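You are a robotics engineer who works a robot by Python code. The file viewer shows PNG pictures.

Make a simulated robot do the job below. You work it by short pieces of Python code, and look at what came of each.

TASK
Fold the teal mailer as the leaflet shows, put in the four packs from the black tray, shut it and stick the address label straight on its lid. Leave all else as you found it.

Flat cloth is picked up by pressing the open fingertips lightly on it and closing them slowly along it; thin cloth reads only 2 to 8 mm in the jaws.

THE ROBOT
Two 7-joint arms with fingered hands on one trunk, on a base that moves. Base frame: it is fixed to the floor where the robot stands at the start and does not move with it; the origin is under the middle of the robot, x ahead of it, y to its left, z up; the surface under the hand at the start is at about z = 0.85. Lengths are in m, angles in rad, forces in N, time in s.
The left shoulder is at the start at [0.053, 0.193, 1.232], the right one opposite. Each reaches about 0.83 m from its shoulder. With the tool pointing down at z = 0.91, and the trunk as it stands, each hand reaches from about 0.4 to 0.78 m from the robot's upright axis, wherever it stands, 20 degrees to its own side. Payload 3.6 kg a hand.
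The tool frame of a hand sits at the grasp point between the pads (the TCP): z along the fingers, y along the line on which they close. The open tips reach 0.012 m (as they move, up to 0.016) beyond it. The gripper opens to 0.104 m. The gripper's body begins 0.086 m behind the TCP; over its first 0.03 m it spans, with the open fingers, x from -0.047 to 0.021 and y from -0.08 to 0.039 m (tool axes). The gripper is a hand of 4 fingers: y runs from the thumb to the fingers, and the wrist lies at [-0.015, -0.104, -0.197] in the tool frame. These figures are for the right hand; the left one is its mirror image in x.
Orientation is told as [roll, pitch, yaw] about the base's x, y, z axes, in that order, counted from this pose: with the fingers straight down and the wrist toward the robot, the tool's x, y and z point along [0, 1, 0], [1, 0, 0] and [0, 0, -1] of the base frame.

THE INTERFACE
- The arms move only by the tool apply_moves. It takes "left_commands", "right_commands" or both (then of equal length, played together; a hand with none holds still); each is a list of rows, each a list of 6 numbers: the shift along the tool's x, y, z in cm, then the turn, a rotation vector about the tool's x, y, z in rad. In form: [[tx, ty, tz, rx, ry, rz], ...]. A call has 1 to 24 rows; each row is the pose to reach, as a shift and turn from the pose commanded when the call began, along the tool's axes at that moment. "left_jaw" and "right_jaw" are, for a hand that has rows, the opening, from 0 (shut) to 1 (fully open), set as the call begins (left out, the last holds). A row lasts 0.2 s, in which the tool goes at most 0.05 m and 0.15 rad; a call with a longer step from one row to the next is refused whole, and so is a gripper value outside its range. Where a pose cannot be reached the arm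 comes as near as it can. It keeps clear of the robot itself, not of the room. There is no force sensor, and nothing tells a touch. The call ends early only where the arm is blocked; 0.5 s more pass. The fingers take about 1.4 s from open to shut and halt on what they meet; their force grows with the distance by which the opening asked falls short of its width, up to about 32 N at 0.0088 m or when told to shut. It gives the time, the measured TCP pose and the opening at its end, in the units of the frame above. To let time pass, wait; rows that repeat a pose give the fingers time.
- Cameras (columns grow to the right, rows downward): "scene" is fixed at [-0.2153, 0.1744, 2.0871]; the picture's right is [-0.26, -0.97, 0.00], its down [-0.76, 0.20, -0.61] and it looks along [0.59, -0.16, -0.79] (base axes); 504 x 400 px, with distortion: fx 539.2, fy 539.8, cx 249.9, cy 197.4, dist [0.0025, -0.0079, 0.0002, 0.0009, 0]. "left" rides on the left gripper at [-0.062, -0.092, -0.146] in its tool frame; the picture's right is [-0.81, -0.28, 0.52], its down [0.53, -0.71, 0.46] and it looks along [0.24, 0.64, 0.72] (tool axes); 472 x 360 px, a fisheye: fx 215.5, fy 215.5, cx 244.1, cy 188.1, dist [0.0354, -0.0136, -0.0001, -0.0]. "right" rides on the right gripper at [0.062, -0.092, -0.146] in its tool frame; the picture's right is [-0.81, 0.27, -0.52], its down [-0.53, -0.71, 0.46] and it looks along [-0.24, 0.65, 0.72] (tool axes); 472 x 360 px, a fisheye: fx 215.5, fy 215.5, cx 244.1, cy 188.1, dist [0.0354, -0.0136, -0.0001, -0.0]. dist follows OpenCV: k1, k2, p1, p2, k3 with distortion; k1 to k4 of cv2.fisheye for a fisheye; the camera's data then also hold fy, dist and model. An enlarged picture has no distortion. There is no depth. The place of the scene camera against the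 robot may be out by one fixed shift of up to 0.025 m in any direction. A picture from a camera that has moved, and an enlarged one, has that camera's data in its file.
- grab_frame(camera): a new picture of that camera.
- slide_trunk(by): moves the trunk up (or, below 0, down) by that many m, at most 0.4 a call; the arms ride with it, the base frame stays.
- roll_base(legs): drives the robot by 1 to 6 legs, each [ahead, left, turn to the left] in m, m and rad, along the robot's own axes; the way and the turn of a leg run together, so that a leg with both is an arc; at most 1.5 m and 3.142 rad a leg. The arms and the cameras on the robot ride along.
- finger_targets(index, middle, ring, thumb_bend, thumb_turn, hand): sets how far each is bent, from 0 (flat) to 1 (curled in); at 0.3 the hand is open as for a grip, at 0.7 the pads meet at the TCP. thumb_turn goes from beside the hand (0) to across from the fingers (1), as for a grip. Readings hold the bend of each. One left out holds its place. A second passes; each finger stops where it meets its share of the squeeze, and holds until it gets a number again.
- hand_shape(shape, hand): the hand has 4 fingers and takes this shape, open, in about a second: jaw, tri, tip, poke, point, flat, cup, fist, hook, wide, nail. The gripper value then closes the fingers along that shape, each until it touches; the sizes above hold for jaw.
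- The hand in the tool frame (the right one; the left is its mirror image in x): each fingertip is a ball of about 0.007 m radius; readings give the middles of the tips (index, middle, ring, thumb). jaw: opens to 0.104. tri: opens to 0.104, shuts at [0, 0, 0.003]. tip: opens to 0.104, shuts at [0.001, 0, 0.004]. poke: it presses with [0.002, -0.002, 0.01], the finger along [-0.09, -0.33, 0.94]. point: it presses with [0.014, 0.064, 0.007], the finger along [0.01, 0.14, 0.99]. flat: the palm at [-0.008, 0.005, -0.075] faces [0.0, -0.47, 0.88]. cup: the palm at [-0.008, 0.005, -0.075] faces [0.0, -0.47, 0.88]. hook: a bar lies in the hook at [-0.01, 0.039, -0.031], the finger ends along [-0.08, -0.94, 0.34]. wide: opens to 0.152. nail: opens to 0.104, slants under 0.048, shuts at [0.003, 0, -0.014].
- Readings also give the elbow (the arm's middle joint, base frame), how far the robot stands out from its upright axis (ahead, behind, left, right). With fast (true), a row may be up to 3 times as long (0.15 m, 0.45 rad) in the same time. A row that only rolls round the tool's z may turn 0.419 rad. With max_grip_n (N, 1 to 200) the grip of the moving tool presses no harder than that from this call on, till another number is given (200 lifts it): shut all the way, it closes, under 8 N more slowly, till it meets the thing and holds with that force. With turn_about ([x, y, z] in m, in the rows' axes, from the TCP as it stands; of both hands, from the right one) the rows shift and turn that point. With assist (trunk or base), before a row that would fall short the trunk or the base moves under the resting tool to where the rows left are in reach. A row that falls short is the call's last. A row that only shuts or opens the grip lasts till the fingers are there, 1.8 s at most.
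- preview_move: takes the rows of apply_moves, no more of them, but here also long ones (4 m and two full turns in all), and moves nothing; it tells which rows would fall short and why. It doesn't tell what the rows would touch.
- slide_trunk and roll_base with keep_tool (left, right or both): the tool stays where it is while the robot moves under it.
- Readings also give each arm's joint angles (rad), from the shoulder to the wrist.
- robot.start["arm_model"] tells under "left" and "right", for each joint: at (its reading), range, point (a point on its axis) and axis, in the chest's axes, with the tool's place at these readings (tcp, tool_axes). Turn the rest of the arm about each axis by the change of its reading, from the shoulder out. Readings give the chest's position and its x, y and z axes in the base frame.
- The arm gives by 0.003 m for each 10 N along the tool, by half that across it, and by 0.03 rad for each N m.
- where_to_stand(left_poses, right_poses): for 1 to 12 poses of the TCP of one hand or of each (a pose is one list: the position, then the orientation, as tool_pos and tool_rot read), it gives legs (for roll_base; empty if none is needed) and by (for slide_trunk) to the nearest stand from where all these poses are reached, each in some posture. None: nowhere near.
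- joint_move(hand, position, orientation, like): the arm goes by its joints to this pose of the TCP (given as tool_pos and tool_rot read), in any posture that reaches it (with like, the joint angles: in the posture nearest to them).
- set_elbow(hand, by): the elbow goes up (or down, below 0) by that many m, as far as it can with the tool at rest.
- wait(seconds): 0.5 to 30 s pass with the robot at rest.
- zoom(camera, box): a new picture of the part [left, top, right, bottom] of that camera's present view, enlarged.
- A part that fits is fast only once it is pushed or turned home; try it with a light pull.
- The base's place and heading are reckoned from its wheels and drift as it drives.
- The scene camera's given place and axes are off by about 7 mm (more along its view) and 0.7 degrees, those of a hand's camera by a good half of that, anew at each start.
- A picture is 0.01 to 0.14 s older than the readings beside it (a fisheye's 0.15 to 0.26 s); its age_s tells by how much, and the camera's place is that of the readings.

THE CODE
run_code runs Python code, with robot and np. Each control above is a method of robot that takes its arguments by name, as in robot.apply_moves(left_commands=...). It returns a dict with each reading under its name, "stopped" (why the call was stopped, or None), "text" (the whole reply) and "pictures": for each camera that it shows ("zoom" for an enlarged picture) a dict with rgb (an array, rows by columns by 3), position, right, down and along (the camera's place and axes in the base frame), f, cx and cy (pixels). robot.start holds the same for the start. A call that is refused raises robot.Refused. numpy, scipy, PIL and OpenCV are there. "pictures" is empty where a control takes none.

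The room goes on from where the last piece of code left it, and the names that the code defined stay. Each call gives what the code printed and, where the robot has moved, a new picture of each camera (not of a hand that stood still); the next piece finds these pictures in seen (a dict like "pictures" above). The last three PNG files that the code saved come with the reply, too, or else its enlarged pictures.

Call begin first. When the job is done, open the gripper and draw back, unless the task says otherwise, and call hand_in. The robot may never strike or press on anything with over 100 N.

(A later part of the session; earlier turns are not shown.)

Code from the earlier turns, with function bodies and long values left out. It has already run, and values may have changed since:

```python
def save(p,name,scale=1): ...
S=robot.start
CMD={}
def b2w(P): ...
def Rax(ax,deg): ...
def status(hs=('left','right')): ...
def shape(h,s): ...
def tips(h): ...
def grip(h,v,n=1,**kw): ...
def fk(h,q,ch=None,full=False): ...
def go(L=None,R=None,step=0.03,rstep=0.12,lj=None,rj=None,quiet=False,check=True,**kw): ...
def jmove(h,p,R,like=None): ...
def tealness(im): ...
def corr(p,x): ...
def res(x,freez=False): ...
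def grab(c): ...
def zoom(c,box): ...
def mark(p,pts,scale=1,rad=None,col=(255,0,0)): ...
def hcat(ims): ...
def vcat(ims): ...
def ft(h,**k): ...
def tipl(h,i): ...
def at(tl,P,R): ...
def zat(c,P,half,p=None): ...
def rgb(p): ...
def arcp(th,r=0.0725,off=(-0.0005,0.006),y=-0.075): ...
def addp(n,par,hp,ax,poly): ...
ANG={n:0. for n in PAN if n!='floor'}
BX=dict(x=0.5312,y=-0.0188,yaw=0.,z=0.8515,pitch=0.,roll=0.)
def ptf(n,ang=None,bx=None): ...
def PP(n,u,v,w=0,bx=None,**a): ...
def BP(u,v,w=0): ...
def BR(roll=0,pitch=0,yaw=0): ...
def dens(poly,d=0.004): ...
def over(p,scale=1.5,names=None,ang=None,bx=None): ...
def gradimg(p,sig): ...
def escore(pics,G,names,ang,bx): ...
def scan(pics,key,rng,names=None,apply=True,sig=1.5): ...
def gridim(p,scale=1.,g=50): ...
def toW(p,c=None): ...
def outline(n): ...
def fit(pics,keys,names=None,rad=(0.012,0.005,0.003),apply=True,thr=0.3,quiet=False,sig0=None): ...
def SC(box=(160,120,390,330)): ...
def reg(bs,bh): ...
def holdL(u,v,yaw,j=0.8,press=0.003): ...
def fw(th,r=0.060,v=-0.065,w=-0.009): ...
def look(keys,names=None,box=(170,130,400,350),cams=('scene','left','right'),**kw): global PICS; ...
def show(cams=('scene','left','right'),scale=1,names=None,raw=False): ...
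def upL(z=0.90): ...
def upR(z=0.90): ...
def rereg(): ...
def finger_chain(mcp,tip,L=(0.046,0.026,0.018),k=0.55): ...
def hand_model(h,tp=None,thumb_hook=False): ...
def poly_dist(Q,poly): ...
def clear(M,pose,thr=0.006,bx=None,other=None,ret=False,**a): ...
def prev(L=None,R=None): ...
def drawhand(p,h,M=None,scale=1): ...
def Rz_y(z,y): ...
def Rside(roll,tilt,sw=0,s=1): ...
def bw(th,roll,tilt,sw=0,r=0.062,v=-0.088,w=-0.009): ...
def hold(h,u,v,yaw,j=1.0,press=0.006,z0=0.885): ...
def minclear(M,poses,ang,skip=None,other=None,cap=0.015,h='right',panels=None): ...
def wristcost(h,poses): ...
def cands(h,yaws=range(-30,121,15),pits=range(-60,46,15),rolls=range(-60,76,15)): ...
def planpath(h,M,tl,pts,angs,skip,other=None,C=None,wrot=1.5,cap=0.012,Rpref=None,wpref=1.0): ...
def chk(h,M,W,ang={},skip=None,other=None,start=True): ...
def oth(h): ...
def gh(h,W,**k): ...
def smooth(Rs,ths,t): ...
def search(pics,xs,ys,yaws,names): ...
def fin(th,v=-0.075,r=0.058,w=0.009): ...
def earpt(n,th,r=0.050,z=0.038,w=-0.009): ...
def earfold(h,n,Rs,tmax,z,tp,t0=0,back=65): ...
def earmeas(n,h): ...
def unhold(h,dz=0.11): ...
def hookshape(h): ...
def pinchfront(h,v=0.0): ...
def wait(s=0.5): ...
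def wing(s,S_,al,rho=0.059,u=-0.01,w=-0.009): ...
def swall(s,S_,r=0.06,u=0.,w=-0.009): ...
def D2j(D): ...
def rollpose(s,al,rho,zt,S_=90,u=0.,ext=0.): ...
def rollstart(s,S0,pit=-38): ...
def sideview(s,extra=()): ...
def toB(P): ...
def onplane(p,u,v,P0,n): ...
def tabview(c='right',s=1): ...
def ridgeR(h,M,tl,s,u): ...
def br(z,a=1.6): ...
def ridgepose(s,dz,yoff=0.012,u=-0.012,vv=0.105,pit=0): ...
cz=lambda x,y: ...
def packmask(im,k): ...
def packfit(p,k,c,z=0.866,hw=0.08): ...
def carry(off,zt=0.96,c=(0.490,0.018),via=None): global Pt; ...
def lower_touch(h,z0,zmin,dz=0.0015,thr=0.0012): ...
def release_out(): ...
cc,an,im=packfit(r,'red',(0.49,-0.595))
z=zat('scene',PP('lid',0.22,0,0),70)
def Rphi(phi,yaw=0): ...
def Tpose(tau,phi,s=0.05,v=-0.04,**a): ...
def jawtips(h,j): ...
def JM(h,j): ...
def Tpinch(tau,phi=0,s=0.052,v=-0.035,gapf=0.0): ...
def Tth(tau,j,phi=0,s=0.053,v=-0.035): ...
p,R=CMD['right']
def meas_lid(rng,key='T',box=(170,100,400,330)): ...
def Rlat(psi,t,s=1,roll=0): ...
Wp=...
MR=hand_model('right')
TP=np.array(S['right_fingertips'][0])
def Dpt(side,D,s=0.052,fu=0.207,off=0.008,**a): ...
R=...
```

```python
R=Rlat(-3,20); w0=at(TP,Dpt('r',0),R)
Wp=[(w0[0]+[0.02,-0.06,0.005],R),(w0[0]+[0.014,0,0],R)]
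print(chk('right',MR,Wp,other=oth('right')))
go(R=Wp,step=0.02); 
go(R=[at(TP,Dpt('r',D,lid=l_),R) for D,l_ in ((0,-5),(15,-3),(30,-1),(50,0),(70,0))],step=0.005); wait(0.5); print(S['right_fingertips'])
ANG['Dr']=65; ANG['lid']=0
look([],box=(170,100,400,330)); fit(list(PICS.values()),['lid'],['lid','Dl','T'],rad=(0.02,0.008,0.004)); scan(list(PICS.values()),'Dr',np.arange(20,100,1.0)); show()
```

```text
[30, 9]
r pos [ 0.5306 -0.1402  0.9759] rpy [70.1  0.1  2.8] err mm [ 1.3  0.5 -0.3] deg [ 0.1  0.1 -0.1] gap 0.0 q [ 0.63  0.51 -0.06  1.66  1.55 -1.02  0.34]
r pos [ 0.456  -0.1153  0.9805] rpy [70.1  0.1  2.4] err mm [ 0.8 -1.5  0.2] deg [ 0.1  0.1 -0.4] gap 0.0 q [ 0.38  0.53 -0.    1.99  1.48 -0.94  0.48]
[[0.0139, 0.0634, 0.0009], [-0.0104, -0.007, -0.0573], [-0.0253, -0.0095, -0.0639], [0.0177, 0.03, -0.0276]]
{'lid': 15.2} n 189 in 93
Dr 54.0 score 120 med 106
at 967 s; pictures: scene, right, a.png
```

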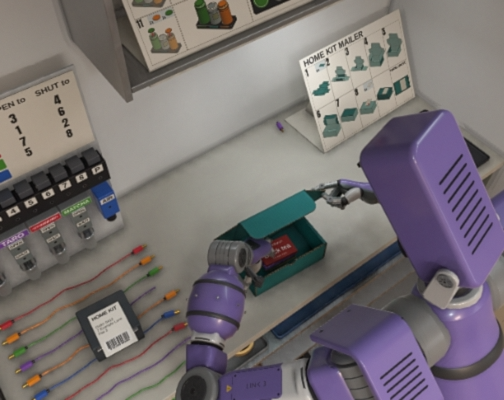

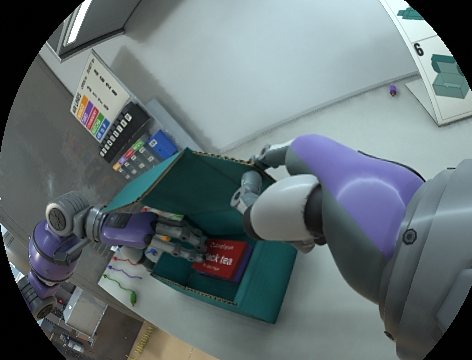

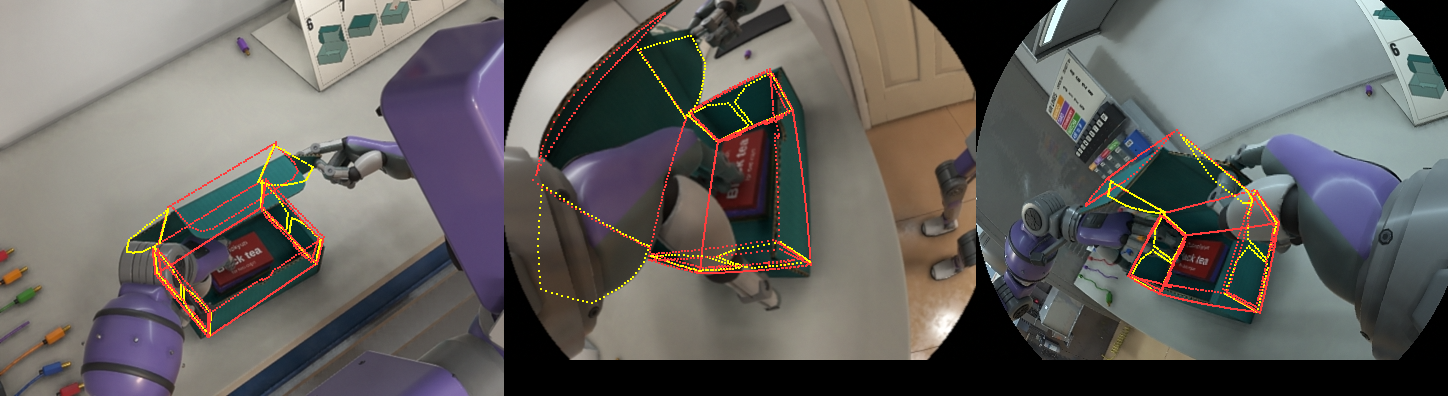

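```python
P_=list(PICS.values())
fit(P_,['x','y','yaw'],['F','Sr','Sl'],rad=(0.012,0.006,0.003))
ANG['lid']=20
fit(P_,['lid','T'],['lid','T','Dl'],rad=(0.015,0.008,0.004)); scan(P_,'Dr',np.arange(5,100,1.0)); fit(P_,['Dr'],['Dr'],rad=(0.006,0.003)); show(); status()
print(tips('left'))
```

```text
{'x': 0.4844, 'y': 0.0189, 'yaw': -4.8} n 534 in 343
{'lid': 19.6, 'T': 69.7} n 372 in 161
Dr 18.0 score 177 med 96
{'Dr': 18.1} n 78 in 41
l pos [0.4614 0.0966 0.9041] rpy [  0.2  -0.9 -70.2] err mm [ 0.7 -0.1  5.6] deg [-0.7 -0.5  0.1] gap 0.0986 q [ 1.09  0.8  -0.86  1.9   1.29 -1.13 -0.42]
r pos [ 0.456  -0.1152  0.9807] rpy [70.1 -0.   2.4] err mm [ 0.8 -1.4  0.4] deg [ 0.1  0.  -0.4] gap 0.0959 q [ 0.38  0.53 -0.    1.99  1.48 -0.94  0.48]
[[0.4756 0.0401 0.9019]
 [0.491  0.0452 0.9004]
 [0.5073 0.0491 0.9037]
 [0.4417 0.1515 0.901 ]]
at 967 s; pictures: a.png
```

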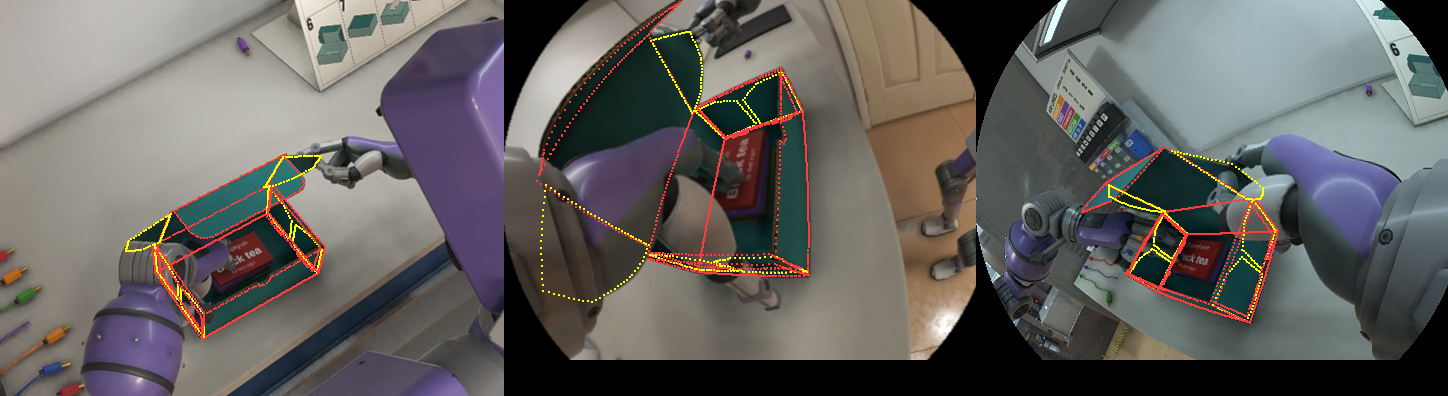

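```python
p,R=CMD['right']
go(R=[(p+[0.03,-0.02,0],R),(p+[0.06,-0.03,0],R),(p+[0.065,-0.09,0.005],R)],step=0.008); shape('right','jaw'); grip('right',0.4,2); wait(1.0)
ANG['lid']=5; ANG['Dr']=5
look(['x','y','yaw'],['F','Sr','Sl'],box=(170,100,400,330)); P_=list(PICS.values())
fit(P_,['lid','T'],['lid','T','Dl'],rad=(0.015,0.008,0.004)); scan(P_,'Dr',np.arange(-10,40,1.0)); fit(P_,['B','lid','Dr','Dl'],['lid','Dr','Dl','B','T'],rad=(0.005,0.003)); show()
```

```text
r pos [ 0.522  -0.2022  0.9864] rpy [70.1  0.1  2.8] err mm [1.8 1.6 1.1] deg [ 0.1  0.1 -0.1] gap 0.0001 q [ 0.61  0.6   0.05  1.6   1.69 -1.11  0.26]
{'x': 0.4853, 'y': 0.0186, 'yaw': -5.2} n 538 in 388
{'lid': 5.4, 'T': 70.5} n 412 in 257
Dr 4.0 score 225 med 116
{'B': 87.8, 'lid': 4.3, 'Dr': 3.4, 'Dl': 5.4} n 597 in 376
at 974 s; pictures: scene, right, a.png
```

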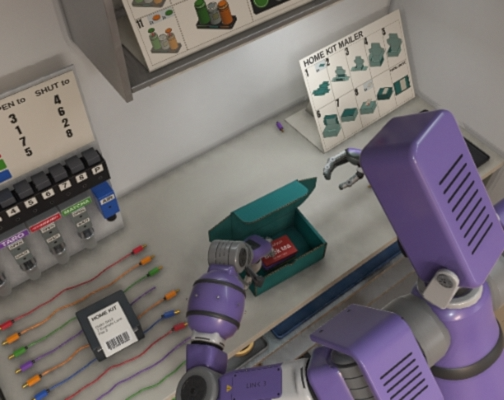

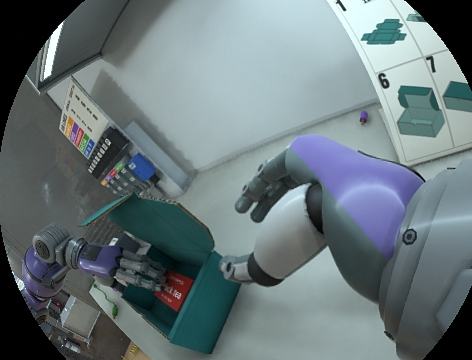

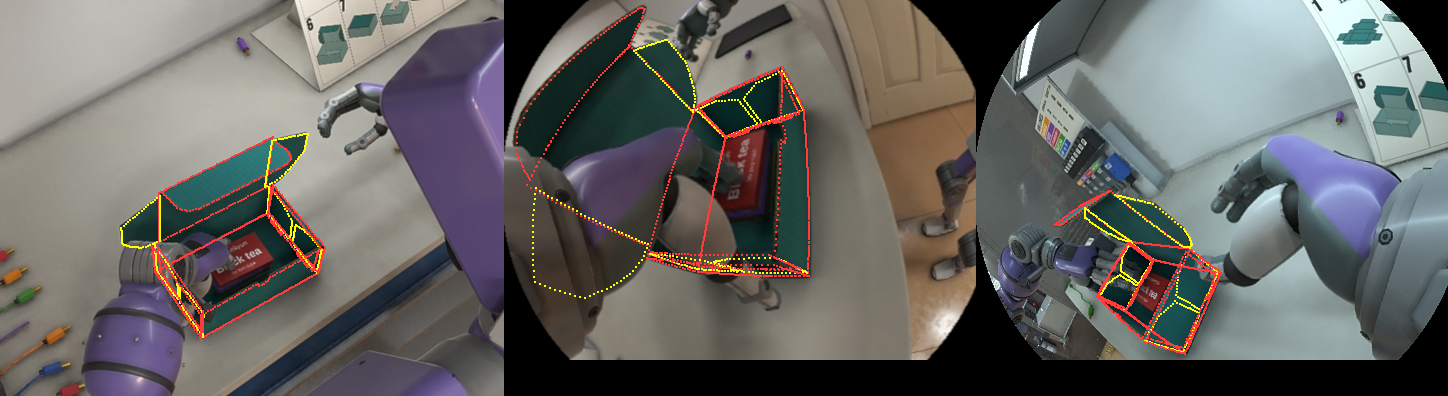

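```python
def Dpose(side,D,Dh,s=0.05,fu=0.218,t=15,**a):
    n='D'+side; sg=1 if side=='l' else -1
    Rf,_=ptf(n,{**ANG,**a,n:Dh}); es=Rf[:,1]*sg; eh=Rf[:,0]; no=-Rf[:,2]; tt=np.radians(t)
    R=Rz_y(-es*np.cos(tt)-eh*np.sin(tt),no)
    return at(np.array([0,0,0.0035]),PP(n,fu,sg*(0.0955+s),0,**{n:D},**a),R)
path=[(3,10),(15,35),(30,50),(50,65),(70,75),(90,85),(110,92),(135,102)]
Wd=[Dpose('r',*x,lid=2) for x in path]
for x,w in zip(path,Wd): print(x,w[0],clear(JM('right',0.0),w,0.012,other=oth('right'),Dr=x[0],lid=2))
w0=Dpose('r',3,10); pre=(w0[0]-0.04*w0[1][:,2],w0[1])
print(chk('right',JM('right',0.4),[pre,w0],other=oth('right')))
prev(None,[pre]+Wd)
```

```text
(3, 10) [ 0.5387 -0.1356  1.0031] Dr/idxM:8 Dr/idxT:-1 Dr/midM:9 Dr/midT:-1 Dr/ringM:11 Dr/ringT:-1 Dr/thT:-1
(15, 35) [ 0.5273 -0.1323  1.0031] Dr/idxM:5 Dr/idxT:-1 Dr/midM:5 Dr/midT:-2 Dr/ringM:8 Dr/ringT:-4 Dr/thT:-1
(30, 50) [ 0.5152 -0.1256  1.0032] Dr/idxM:5 Dr/idxT:-1 Dr/midM:5 Dr/midT:-2 Dr/ringM:8 Dr/ringT:-4 Dr/thT:-1
(50, 65) [ 0.5025 -0.1125  1.0032] Dr/idxM:6 Dr/idxT:-1 Dr/midM:7 Dr/midT:-2 Dr/ringM:9 Dr/ringT:-3 Dr/thT:-1
(70, 75) [ 0.4951 -0.0962  1.0032] Dr/idxM:9 Dr/idxT:-1 Dr/midM:9 Dr/midT:-1 Dr/ringM:12 Dr/ringT:-1 Dr/thT:-1
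(90, 85) [ 0.4936 -0.0783  1.0033] Dr/idxM:11 Dr/idxT:-1 Dr/midM:12 Dr/midT:-1 Dr/ringT:1 Dr/thP:10 Dr/thT:-1
(110, 92) [ 0.4982 -0.0611  1.0032] Dr/idxT:-2 Dr/midT:-1 Dr/ringT:3 Dr/thP:7 Dr/thT:-2
(135, 102) [ 0.5115 -0.0434  1.0032] Dr/idxT:-3 Dr/midT:-1 Dr/ringT:4 Dr/thP:4 Dr/thT:-3 other:cam/wrist:-17
[26, 19]
reach ok
at 974 s; pictures: scene
```

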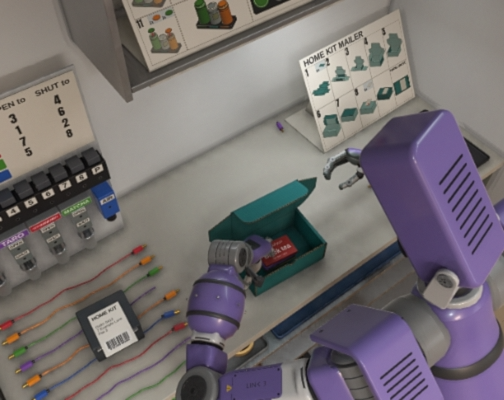

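```python
def Dpose(side,D,Dh,s=0.05,fu=0.22,t=12,**a):
    n='D'+side; sg=1 if side=='l' else -1
    Rf,_=ptf(n,{**ANG,**a,n:D}); es=Rf[:,1]*sg; eh=Rf[:,0]; no=-Rf[:,2]; tt=np.radians(t)
    R=Rz_y(-es*np.cos(tt)-eh*np.sin(tt),no)@Rax('x',-(Dh-D))
    return at(np.array([0,0,0.0035]),PP(n,fu,sg*(0.0955+s),0,**{n:D},**a),R)
path=[(3,10),(15,35),(30,50),(50,62),(70,72),(90,80),(110,85),(128,88)]
Wd=[Dpose('r',*x,lid=2) for x in path]
for x,w in zip(path,Wd): print(x,w[0],w[1][:,2].round(2),clear(JM('right',0.0),w,0.006,other=oth('right'),Dr=x[0],lid=2))
w0=Dpose('r',3,10); pre=(w0[0]-0.04*w0[1][:,2],w0[1])
gh('left',(CMD['left'][0]-[0,0,0.0015],None))
go(R=[pre],rj=0.4,step=0.02); go(R=[w0],step=0.012); grip('right',0.0,1,max_grip_n=25); wait(0.5); print(S['right_fingertips'])
go(R=Wd[1:4],step=0.004,rstep=0.05); wait(0.5); print(S['right_fingertips'])
def meas_D(key,rng,box=(170,100,400,330)):
    look(['x','y','yaw'],['F','Sr','Sl'],box=box); P_=list(PICS.values())
    fit(P_,['lid','T'],['lid','T'],rad=(0.015,0.008,0.004)); scan(P_,key,rng); show()
meas_D('Dr',np.arange(10,70,1.0))
```

```text
(3, 10) [ 0.5387 -0.1356  1.0049] [ 0.26  0.94 -0.21] Dr/idxT:-1 Dr/midT:-1 Dr/ringT:0 Dr/thT:-1
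(15, 35) [ 0.5273 -0.1324  1.0049] [ 0.64  0.74 -0.2 ] Dr/idxM:4 Dr/idxT:-1 Dr/midM:6 Dr/midT:-1 Dr/ringT:-2 Dr/thT:-1
(30, 50) [ 0.5151 -0.1256  1.0049] [ 0.81  0.55 -0.2 ] Dr/idxM:4 Dr/idxT:-1 Dr/midM:6 Dr/midT:-1 Dr/ringT:-2 Dr/thT:-1
(50, 62) [ 0.5025 -0.1127  1.005 ] [ 0.9   0.38 -0.21] Dr/idxT:-1 Dr/midT:-1 Dr/ringT:-1 Dr/thT:-1
(70, 72) [ 0.4951 -0.0964  1.0051] [ 0.95  0.22 -0.21] Dr/idxT:-1 Dr/midT:-1 Dr/ringT:0 Dr/thT:-1
(90, 80) [ 0.4936 -0.0786  1.0051] [ 0.97  0.09 -0.21] Dr/idxT:-1 Dr/midT:-1 Dr/ringT:0 Dr/thT:-1
(110, 85) [ 0.4981 -0.0616  1.005 ] [ 0.98  0.01 -0.19] Dr/idxT:-2 Dr/midT:-2 Dr/ringT:1 Dr/thP:5 Dr/thT:-2
(128, 88) [ 0.5069 -0.0485  1.0049] [ 0.99 -0.04 -0.16] Dr/idxT:-3 Dr/midT:-3 Dr/ringT:0 Dr/thP:2 Dr/thT:-4
l pos [0.4624 0.0956 0.9029] rpy [  0.3  -0.9 -69.9] err mm [ 1.7 -1.1  5.9] deg [-0.7 -0.6  0.3] gap 0.0984 q [ 1.09  0.8  -0.86  1.89  1.29 -1.13 -0.42]
r pos [ 0.5251 -0.1722  1.0131] rpy [ 78.6  -3.8 -15.2] err mm [0.2 0.8 0.4] deg [ 0.  -0.4 -0.1] gap 0.0411 q [ 0.41  0.46  0.1   1.91  1.42 -0.75  0.54]
r pos [ 0.5355 -0.1347  1.0042] rpy [ 78.7  -3.8 -15.2] err mm [-0.   0.6 -0.5] deg [ 0.1 -0.4 -0.1] gap 0.0411 q [ 0.45  0.4   0.01  1.9   1.31 -0.71  0.59]
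[[0.0051, 0.0038, 0.0036], [-0.0109, 0.0036, 0.0017], [-0.0273, 0.0025, 0.0012], [0.001, -0.0076, 0.0027]]
r pos [ 0.5013 -0.1119  1.0054] rpy [ 78.2  -2.6 -66.8] err mm [-1.2  0.8  0.4] deg [-0.2 -0.2  0.1] gap 0.0 q [ 0.27  0.14 -0.48  2.24 -0.92 -0.98  2.25]
[[0.0063, 0.0033, 0.0041], [-0.0114, 0.0039, 0.0026], [-0.0287, 0.0023, 0.0011], [-0.0011, -0.0076, 0.0034]]
{'x': 0.4857, 'y': 0.0184, 'yaw': -5.1} n 443 in 393
{'lid': 1.9, 'T': 72.0} n 298 in 229
Dr 52.0 score 221 med 163
at 988 s; pictures: scene, right, a.png
```

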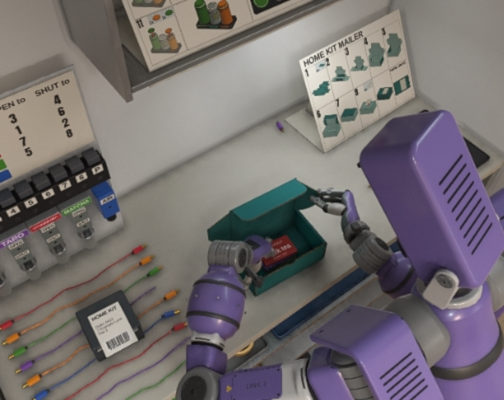

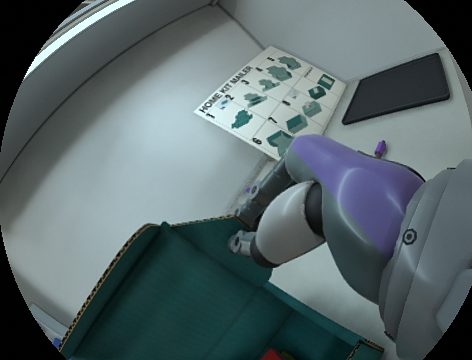

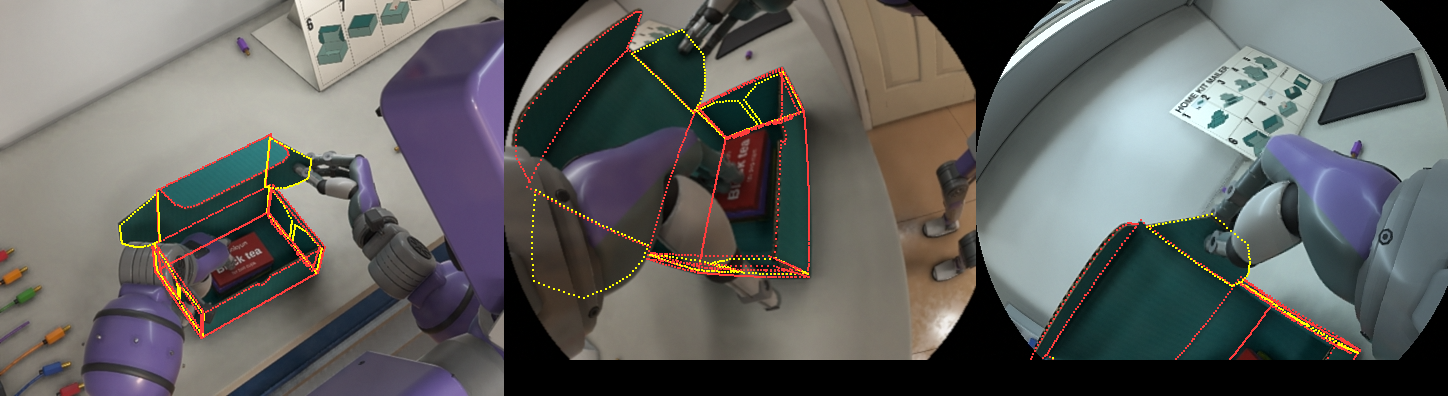

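```python
Wd=[Dpose('r',*x,lid=2) for x in path]
go(R=Wd[4:6],step=0.004,rstep=0.05,quiet=True)
go(R=Wd[6:7],step=0.004,rstep=0.05,max_grip_n=14); wait(0.5); print(S['right_fingertips'])
meas_D('Dr',np.arange(80,125,1.0))
```

```text
r pos [ 0.4986 -0.0632  1.0058] rpy [ 79.    4.9 -90.9] err mm [-0.1 -1.4  0.8] deg [-0.2 -0.1 -0.3] gap 0.0 q [ 0.56 -0.04 -0.84  1.93 -1.26 -1.65  2.6 ]
[[0.007, 0.0019, 0.0039], [-0.0121, 0.003, 0.0033], [-0.0278, 0.0016, 0.0007], [-0.0011, -0.0109, 0.0029]]
{'x': 0.4864, 'y': 0.0211, 'yaw': -3.7} n 332 in 273
{'lid': 2.7, 'T': 71.3} n 333 in 182
Dr 112.0 score 225 med 157
at 992 s; pictures: scene, right, a.png
```

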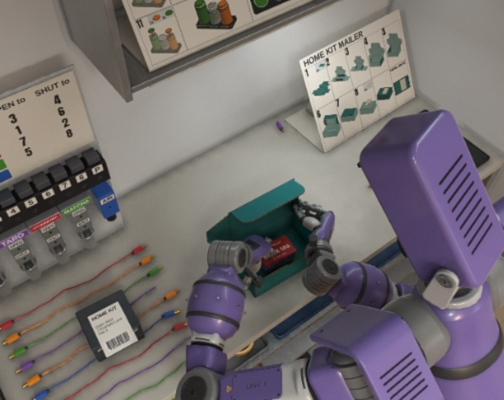

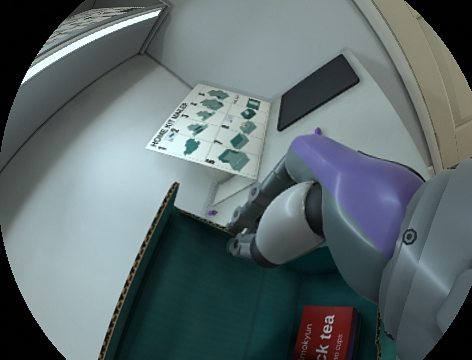

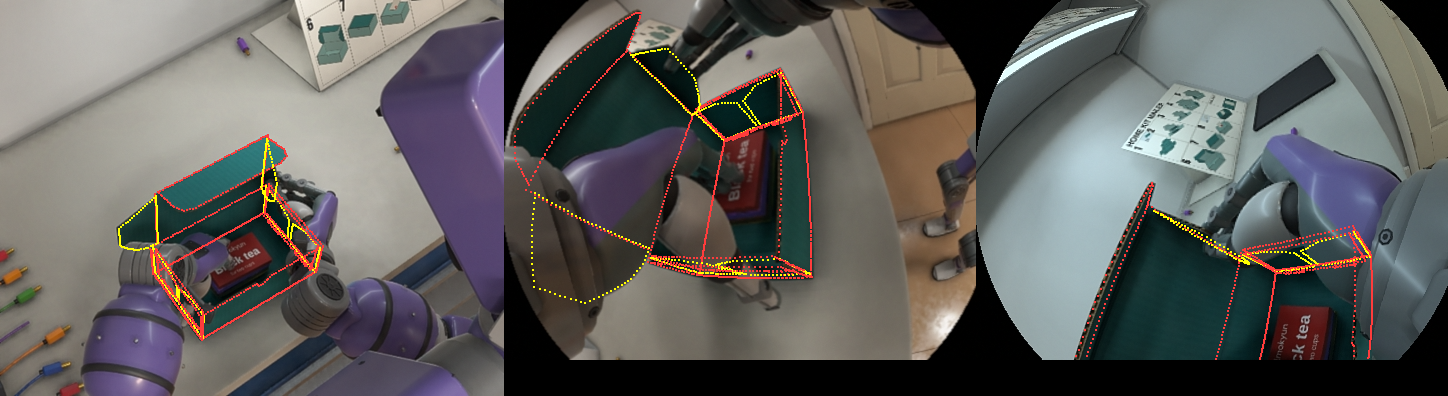

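```python
w=Dpose('r',128,88,lid=2); print(clear(hand_model('right'),w,0.006,other=oth('right'),Dr=128,lid=2))
go(R=[Dpose('r',119,87,lid=2),w],step=0.004,rstep=0.05); wait(4); print(S['right_fingertips'])
meas_D('Dr',np.arange(105,140,1.0)); save(hcat([over(PICS[c],1) for c in PICS]),'b.png')
go(R=[Dpose('r',110,85,lid=2),Dpose('r',92,80,lid=2)],step=0.005,rstep=0.05,quiet=True)
grip('right',0.35,3); wait(0.5)
p,R=CMD['right']; go(R=[(p-0.035*R[:,2],R),(p-0.04*R[:,2]+[0,-0.05,0.01],Rax('z',15)@R)],step=0.012); wait(1.0)
meas_D('Dr',np.arange(60,115,1.0))
```

```text
Dr/idxT:-7 Dr/midT:-6 Dr/ringT:-5 Dr/thP:6 Dr/thT:-2
r pos [ 0.5093 -0.0447  1.0047] rpy [ 80.3   7.1 -92.7] err mm [-0.4  0.7 -0.2] deg [-0.6  0.3 -0.3] gap 0.0 q [ 0.7  -0.02 -0.94  1.82 -1.18 -1.78  2.72]
[[0.0055, 0.0021, 0.0038], [-0.0113, 0.0041, 0.0023], [-0.0282, 0.0024, 0.001], [-0.0007, -0.0108, 0.0034]]
{'x': 0.4885, 'y': 0.0299, 'yaw': 3.1} n 334 in 270
{'lid': 4.1, 'T': 71.1} n 303 in 176
Dr 118.0 score 201 med 169
r pos [ 0.4725 -0.1204  1.0232] rpy [ 78.2   2.5 -62.1] err mm [-0.1  2.1 -0.1] deg [ 0.  -0.2  0.1] gap 0.0352 q [ 0.54  0.64 -0.83  2.41 -0.7  -1.38  2.62]
{'x': 0.4883, 'y': 0.0328, 'yaw': 4.5} n 488 in 432
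{'lid': 2.2, 'T': 71.6} n 366 in 274
Dr 88.0 score 270 med 190
at 1008 s; pictures: scene, right, left, b.png, a.png
```

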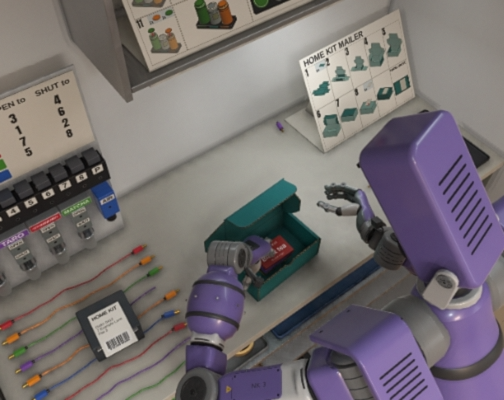

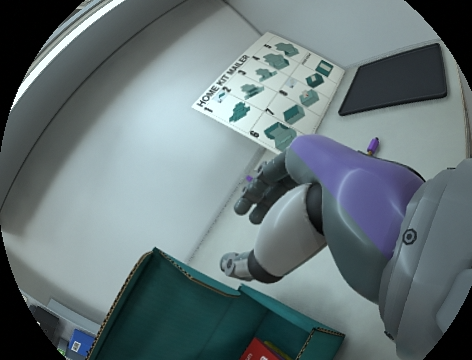

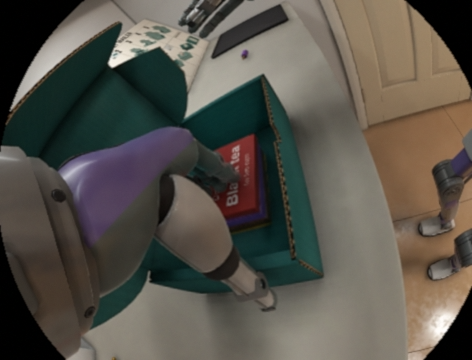

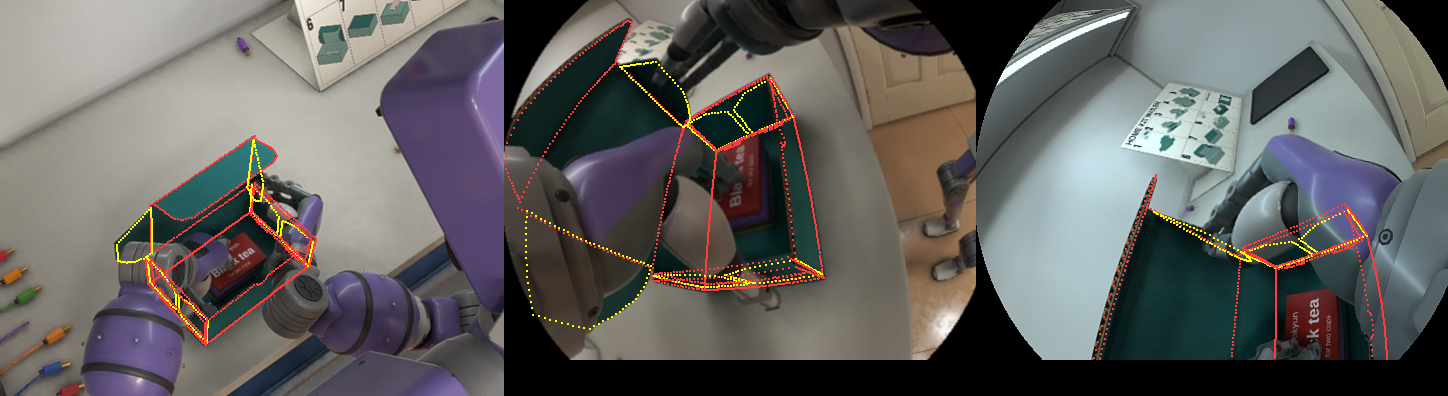

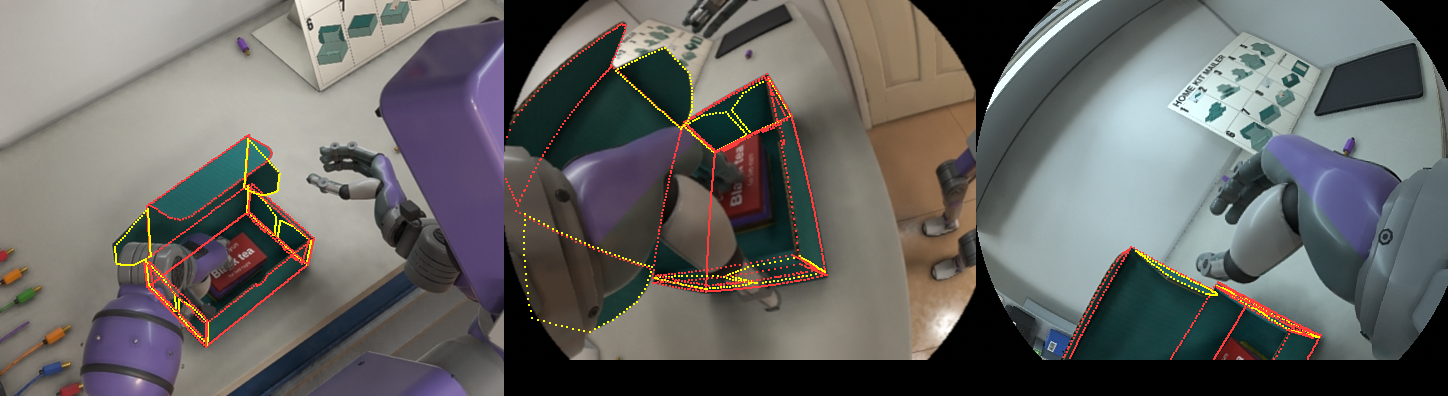

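```python
p,R=CMD['left']; ML_=hand_model('left')
Wp=[(p+[0,0,0.018],R),(p+[-0.02,0.005,0.05],R),(p+[-0.04,0.04,0.10],R),(np.array([0.43,0.22,1.04]),Rlat(25,55,s=-1)),(np.array([0.47,0.27,1.04]),Rlat(15,30,s=-1))]
print(chk('left',ML_,Wp,other=oth('left'))); prev(Wp,None)
go(L=Wp[:1],step=0.008,quiet=True); go(L=Wp[1:]); grip('left',0.4,3); wait(0.6)
look(['x','y','yaw'],['F','Sr','Sl'],box=(170,100,400,330)); P_=list(PICS.values())
fit(P_,['B','lid','T','Dr','Dl'],['lid','T','Dl','Dr','B'],rad=(0.006,0.003)); show()
z=zat('scene',BP(0,0,0.05),60); cS,aS,im=packfit(z,'red',BP(0,0)[:2],0.893); print(toB(np.r_[cS,0.893])); save(hcat([rgb(z),im]),'b.png')
```

```text
[4, 6, 16, 23, 30]
[('left hand would fall short', 'row 4 (row 4: joint 4 at its end (1 is at the shoulder); short by 0.007 m and 0.14 rad; another posture of the arm reaches the last pose; with assist the robot looks for a place from which the rows are in reach)')]
PREVIEW 0 25 [('left hand would fall short', 'row 21 (row 21: joint 4 at its end (1 is at the shoulder); short by 0.006 m and 0.122 rad; another posture of the arm reaches the last pose; with assist the robot looks for a place from which the rows are in reach)')]
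Traceback (most recent call last):
  File "code181", line 4, in <module>
    go(L=Wp[:1],step=0.008,quiet=True); go(L=Wp[1:]); grip('left',0.4,3); wait(0.6)
                                        ~~^^^^^^^^^^
  File "code14", line 11, in go
    if bad: print('PREVIEW',i,n,bad); raise Stop('preview')
                                      ^^^^^^^^^^^^^^^^^^^^^
Stop: preview
at 1009 s; pictures: scene, left
```

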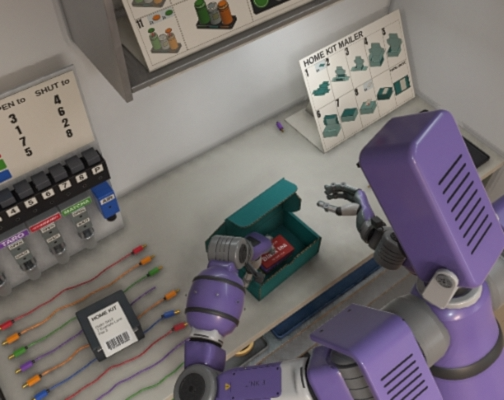

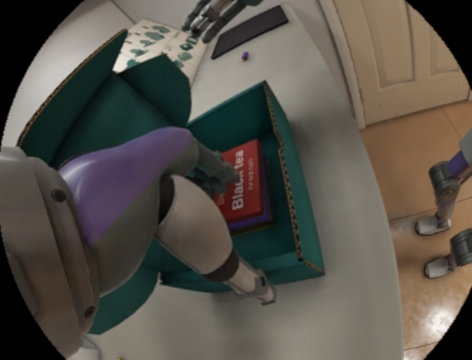

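```python
Wp=[(p+[-0.02,0.005,0.05],R),(p+[-0.03,0.04,0.10],R),(np.array([0.455,0.22,1.02]),Rlat(15,55,s=-1)),(np.array([0.49,0.27,1.03]),Rlat(10,28,s=-1))]
print(chk('left',ML_,Wp,other=oth('left'))); prev(Wp,None)
go(L=Wp); grip('left',0.4,3); wait(0.6)
look(['x','y','yaw'],['F','Sr','Sl'],box=(170,100,400,330)); P_=list(PICS.values())
fit(P_,['B','lid','T','Dr','Dl'],['lid','T','Dl','Dr','B'],rad=(0.006,0.003)); show()
z=zat('scene',BP(0,0,0.05),60); cS,aS,im=packfit(z,'red',BP(0,0)[:2],0.893); print(toB(np.r_[cS,0.893])); save(hcat([rgb(z),im]),'b.png')
```

```text
[6, 11, 14, 30]
reach ok
l pos [0.4904 0.2712 1.0309] rpy [-61.8   0.   14.6] err mm [0.4 1.2 0.9] deg [0.2 0.  0.1] gap 0.1035 q [-0.12  1.96 -0.19  1.97  1.26  0.43  1.56]
{'x': 0.4887, 'y': 0.0295, 'yaw': 5.1} n 403 in 292
{'B': 87.9, 'lid': 1.9, 'T': 71.7, 'Dr': 88.8, 'Dl': 3.4} n 664 in 455
red [0.487  0.0286] [0.0589 0.098 ] 1.8
[-0.0018 -0.0007  0.0415]
at 1017 s; pictures: scene, left, a.png, b.png
```

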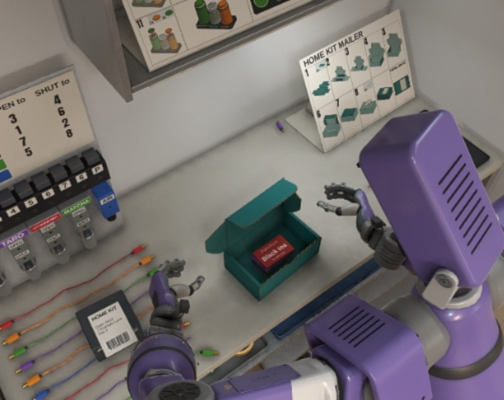

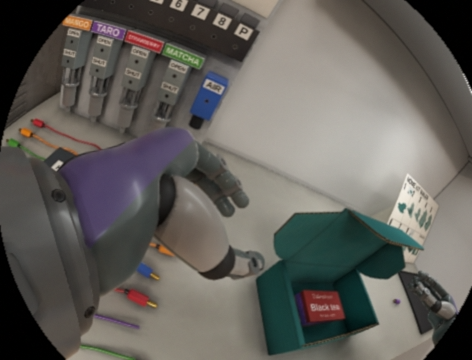

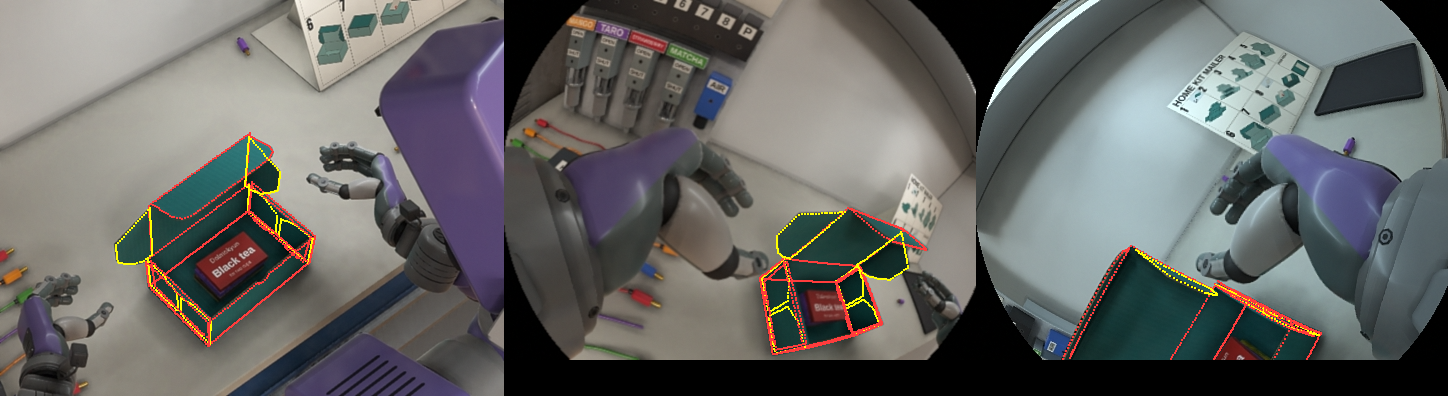

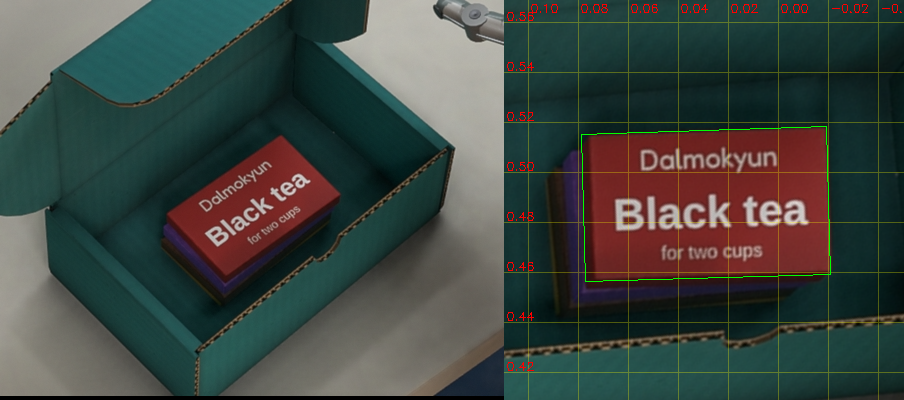

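```python
pathL=[(3,10),(15,35),(30,50),(50,62),(70,72),(90,80),(110,87),(122,92)]
WdL=[Dpose('l',*x,lid=2) for x in pathL]
res=[]
for yaw in (40,50,60,70,80,90):
  for phi in (-10,0,10,20):
    for roll in (-15,0,15,30):
      for ja in (0.0,0.5,1.0):
        Ra=Rphi(phi,yaw)@Rax('y',roll); tp=jawtips('right',ja); low=np.argsort((tp[:3]@Ra.T)[:,2])[:2]; tl=tp[low].mean(0)
        A=at(tl,BP(-0.003,-0.012,0.0415+0.007),Ra); M_=JM('right',ja); T_=A[0]+tp@Ra.T
        c1=minclear(M_,[A,(A[0]+[-0.01,0,0.04],Ra)],{},None,None,0.04,'right').min()
        c2=min(minclear(M_,[A],{},None,(JM('left',0),w),0.04,'right',panels=['floor']).min() for w in WdL[-3:])
        if T_[3,2]>0.899: res.append((round(min(c1,c2),4),round(c1,4),round(c2,4),yaw,phi,roll,ja))
res.sort(reverse=True); print(res[:20])
```

```text
[(np.float64(0.0138), np.float64(0.021), np.float64(0.0138), 40, 0, 15, 1.0), (np.float64(0.0101), np.float64(0.0101), np.float64(0.012), 80, -10, -15, 0.5), (np.float64(0.0098), np.float64(0.0098), np.float64(0.0323), 90, -10, -15, 1.0), (np.float64(0.0093), np.float64(0.0093), np.float64(0.0322), 50, 0, 15, 1.0), (np.float64(0.0082), np.float64(0.0082), np.float64(0.0293), 80, 0, -15, 1.0), (np.float64(0.008), np.float64(0.008), np.float64(0.0219), 80, -10, -15, 1.0), (np.float64(0.0077), np.float64(0.0077), np.float64(0.0153), 90, -10, -15, 0.5), (np.float64(0.0071), np.float64(0.0071), np.float64(0.0141), 60, 0, 0, 0.5), (np.float64(0.0066), np.float64(0.0106), np.float64(0.0066), 90, 0, -15, 0.0), (np.float64(0.0052), np.float64(0.0052), np.float64(0.0052), 50, -10, 15, 1.0), (np.float64(0.0033), np.float64(0.0033), np.float64(0.0044), 80, 0, -15, 0.5), (np.float64(0.0027), np.float64(0.0027), np.float64(0.005), 50, 0, 15, 0.0), (np.float64(0.0025), np.float64(0.0025),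 np.float64(0.0178), 50, 10, 15, 0.0), (np.float64(0.0016), np.float64(0.0017), np.float64(0.0016), 60, 0, 0, 0.0), (np.float64(0.0005), np.float64(0.0005), np.float64(0.0299), 90, 0, -15, 0.5), (np.float64(0.0003), np.float64(0.0003), np.float64(0.0326), 70, -10, 0, 1.0), (np.float64(0.0002), np.float64(0.0025), np.float64(0.0002), 70, 0, -15, 1.0), (np.float64(-0.0018), np.float64(-0.0018), np.float64(-0.0014), 50, -10, 15, 0.5), (np.float64(-0.0019), np.float64(-0.0019), np.float64(0.04), 90, 0, -15, 1.0), (np.float64(-0.0023), np.float64(-0.0023), np.float64(0.038), 40, 0, 30, 1.0)]
at 1017 s; pictures: none, as the robot has not moved
```

```python
Ra=Rphi(0,43)@Rax('y',13); tp=jawtips('right',1.0); print((tp@Ra.T).round(4)); tl=tp[1:3].mean(0)
A=at(tl,BP(-0.003,-0.010,0.0415+0.007),Ra); print([toB(x).round(3) for x in A[0]+tp@Ra.T]); print(clear(JM('right',1.0),A,0.03))
WR=[(np.array([0.44,-0.13,1.03]),Rlat(45,45)),(A[0]+[-0.03,-0.01,0.085],Ra),(A[0]+[-0.008,0,0.04],Ra),(A[0]+[0,0,0.012],Ra)]
print(chk('right',JM('right',1.0),WR,other=oth('right'))); prev(None,WR)
w0=Dpose('l',3,10); pre=(w0[0]-0.04*w0[1][:,2],w0[1])
print(chk('left',JM('left',0.4),[pre,w0],other=oth('left'))); prev([pre]+WdL,None); print(b2w(np.array(S['left_elbow'])),b2w(np.array(S['right_elbow'])))
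```

```text
[[ 0.0345  0.0483 -0.0016]
 [ 0.0467  0.0374 -0.0064]
 [ 0.0604  0.0264 -0.0063]
 [-0.0404 -0.0444 -0.0019]]
[array([-0.02 ,  0.008,  0.053]), array([-0.009, -0.004,  0.048]), array([ 0.003, -0.016,  0.049]), array([-0.103, -0.078,  0.053])]
F/thB:28 F/thP:24 F/thT:26 Dr/palm:22
[30, 12, 30, 22]
[('right hand would fall short', 'row 1, 2 (row 1: joint 4 at its end (1 is at the shoulder); short by 0.024 m and 0.489 rad; another posture of the arm reaches the last pose; with assist the robot looks for a place from which the rows are in reach)')]
[26, 18]
reach ok
[0.1467 0.4782 1.3142] [ 0.1181 -0.3657  0.9709]
at 1017 s; pictures: scene
```

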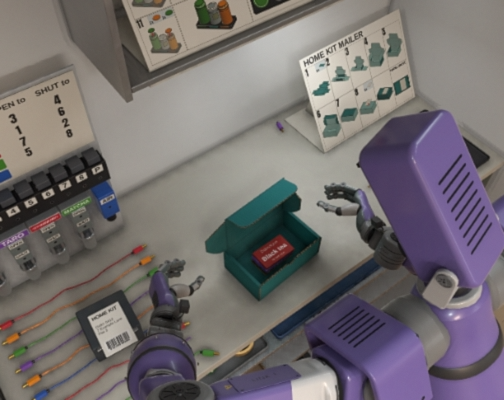

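```python
WR=[(np.array([0.49,-0.21,1.02]),Rlat(10,20)),(np.array([0.465,-0.19,1.0]),Rlat(10,60)),(np.array([0.435,-0.12,0.985]),Rphi(0,60)@Rax('y',13)),(A[0]+[-0.018,-0.005,0.062],Ra),(A[0]+[-0.008,0,0.04],Ra),(A[0]+[0,0,0.012],Ra)]
print(chk('right',JM('right',0.4),WR[:2],other=oth('right')),chk('right',JM('right',1.0),WR[1:],other=oth('right'),start=False)); prev(None,WR)
```

```text
[30, 30] [11, 6, 30, 22]
[('right hand would fall short', 'row 2, 3, 4, 5, 6 (row 2: joint 3, 7 at its end (1 is at the shoulder); short by 0.022 m and 0.436 rad; another posture of the arm reaches the last pose; with assist the robot looks for a place from which the rows are in reach)')]
at 1017 s; pictures: scene
```

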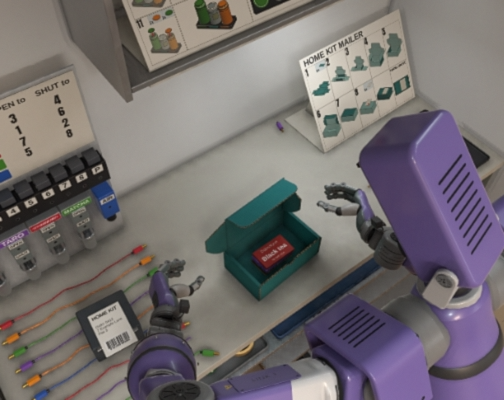

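```python
for WR in ([(np.array([0.50,-0.21,1.03]),Rphi(70,15)),(np.array([0.47,-0.20,1.0]),Rphi(20,30)),(np.array([0.435,-0.12,0.985]),Rphi(0,43)@Rax('y',13))],
           [(np.array([0.49,-0.21,1.02]),CMD['right'][1]),(np.array([0.50,-0.23,1.02]),Rphi(60,0)),(np.array([0.47,-0.21,0.99]),Rphi(10,10)),(np.array([0.43,-0.14,0.98]),Rphi(0,43)@Rax('y',13))]):
    WR=WR+[(A[0]+[-0.024,-0.005,0.066],Ra),(A[0]+[-0.008,0,0.04],Ra),(A[0]+[0,0,0.012],Ra)]
    print(chk('right',JM('right',0.4),WR,other=oth('right')),chk('right',JM('right',1.0),WR,other=oth('right'))); prev(None,WR)
```

```text
[30, 30, 28, 11, 18, 6] [30, 30, 16, 4, 30, 22]
reach ok
[30, 30, 30, 30, 16, 18, 6] [30, 30, 30, 30, 9, 30, 22]
reach ok
at 1017 s; pictures: scene
```

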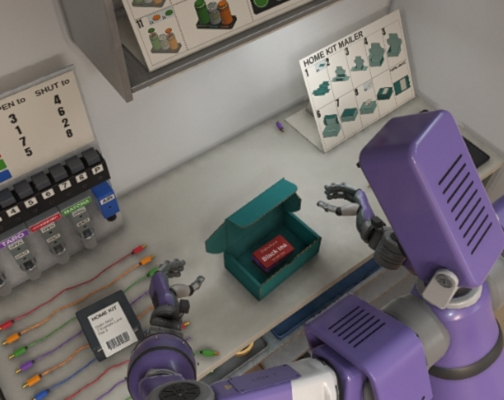

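```python
WR[3]=(np.array([0.42,-0.14,0.98]),WR[3][1]); WR[4]=(A[0]+[-0.032,-0.008,0.064],Ra)
print(chk('right',JM('right',0.4),WR[:5],other=oth('right')),chk('right',JM('right',1.0),WR[4:],other=oth('right'),start=False))
go(R=WR[:5],max_grip_n=200); grip('right',1.0,3); go(R=WR[5:],step=0.015); wait(0.5)
lower_touch('right',A[0][2]+0.003,A[0][2]-0.014,dz=0.002,thr=0.006); print(tips('right'))
look(['x','y','yaw'],['F','Sr','Sl'],box=(170,100,400,330)); P_=list(PICS.values())
fit(P_,['lid','T','Dl'],['lid','T','Dl'],rad=(0.006,0.003)); show()
```

```text
[30, 30, 30, 30, 25] [30, 22]
r pos [ 0.4005 -0.0201  0.9692] rpy [13.  -0.1 47.8] err mm [-0.5  0.6 -1.1] deg [ 0.  -0.  -0.3] gap 0.0352 q [ 1.31  0.76 -1.07  2.19  1.12 -1.17  0.49]
r pos [ 0.4339 -0.0127  0.9203] rpy [13.  -0.2 47.8] err mm [ 0.9 -0.1  2. ] deg [ 0.1 -0.1 -0.3] gap 0.103 q [ 1.25  0.7  -1.11  2.    1.07 -1.07  0.37]
[[909.3, -0.5], [907.3, 1.0], [905.3, 1.4], [903.3, 3.1], [901.3, 4.6], [899.3, 6.1]]
[[ 0.4648  0.0333  0.904 ]
 [ 0.4802  0.0261  0.8991]
 [ 0.4934  0.0167  0.9001]
 [ 0.3929 -0.0542  0.9022]]
{'x': 0.488, 'y': 0.0304, 'yaw': 5.4} n 441 in 322
{'lid': 1.8, 'T': 71.7, 'Dl': 3.2} n 478 in 363
at 1033 s; pictures: scene, right, a.png
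```

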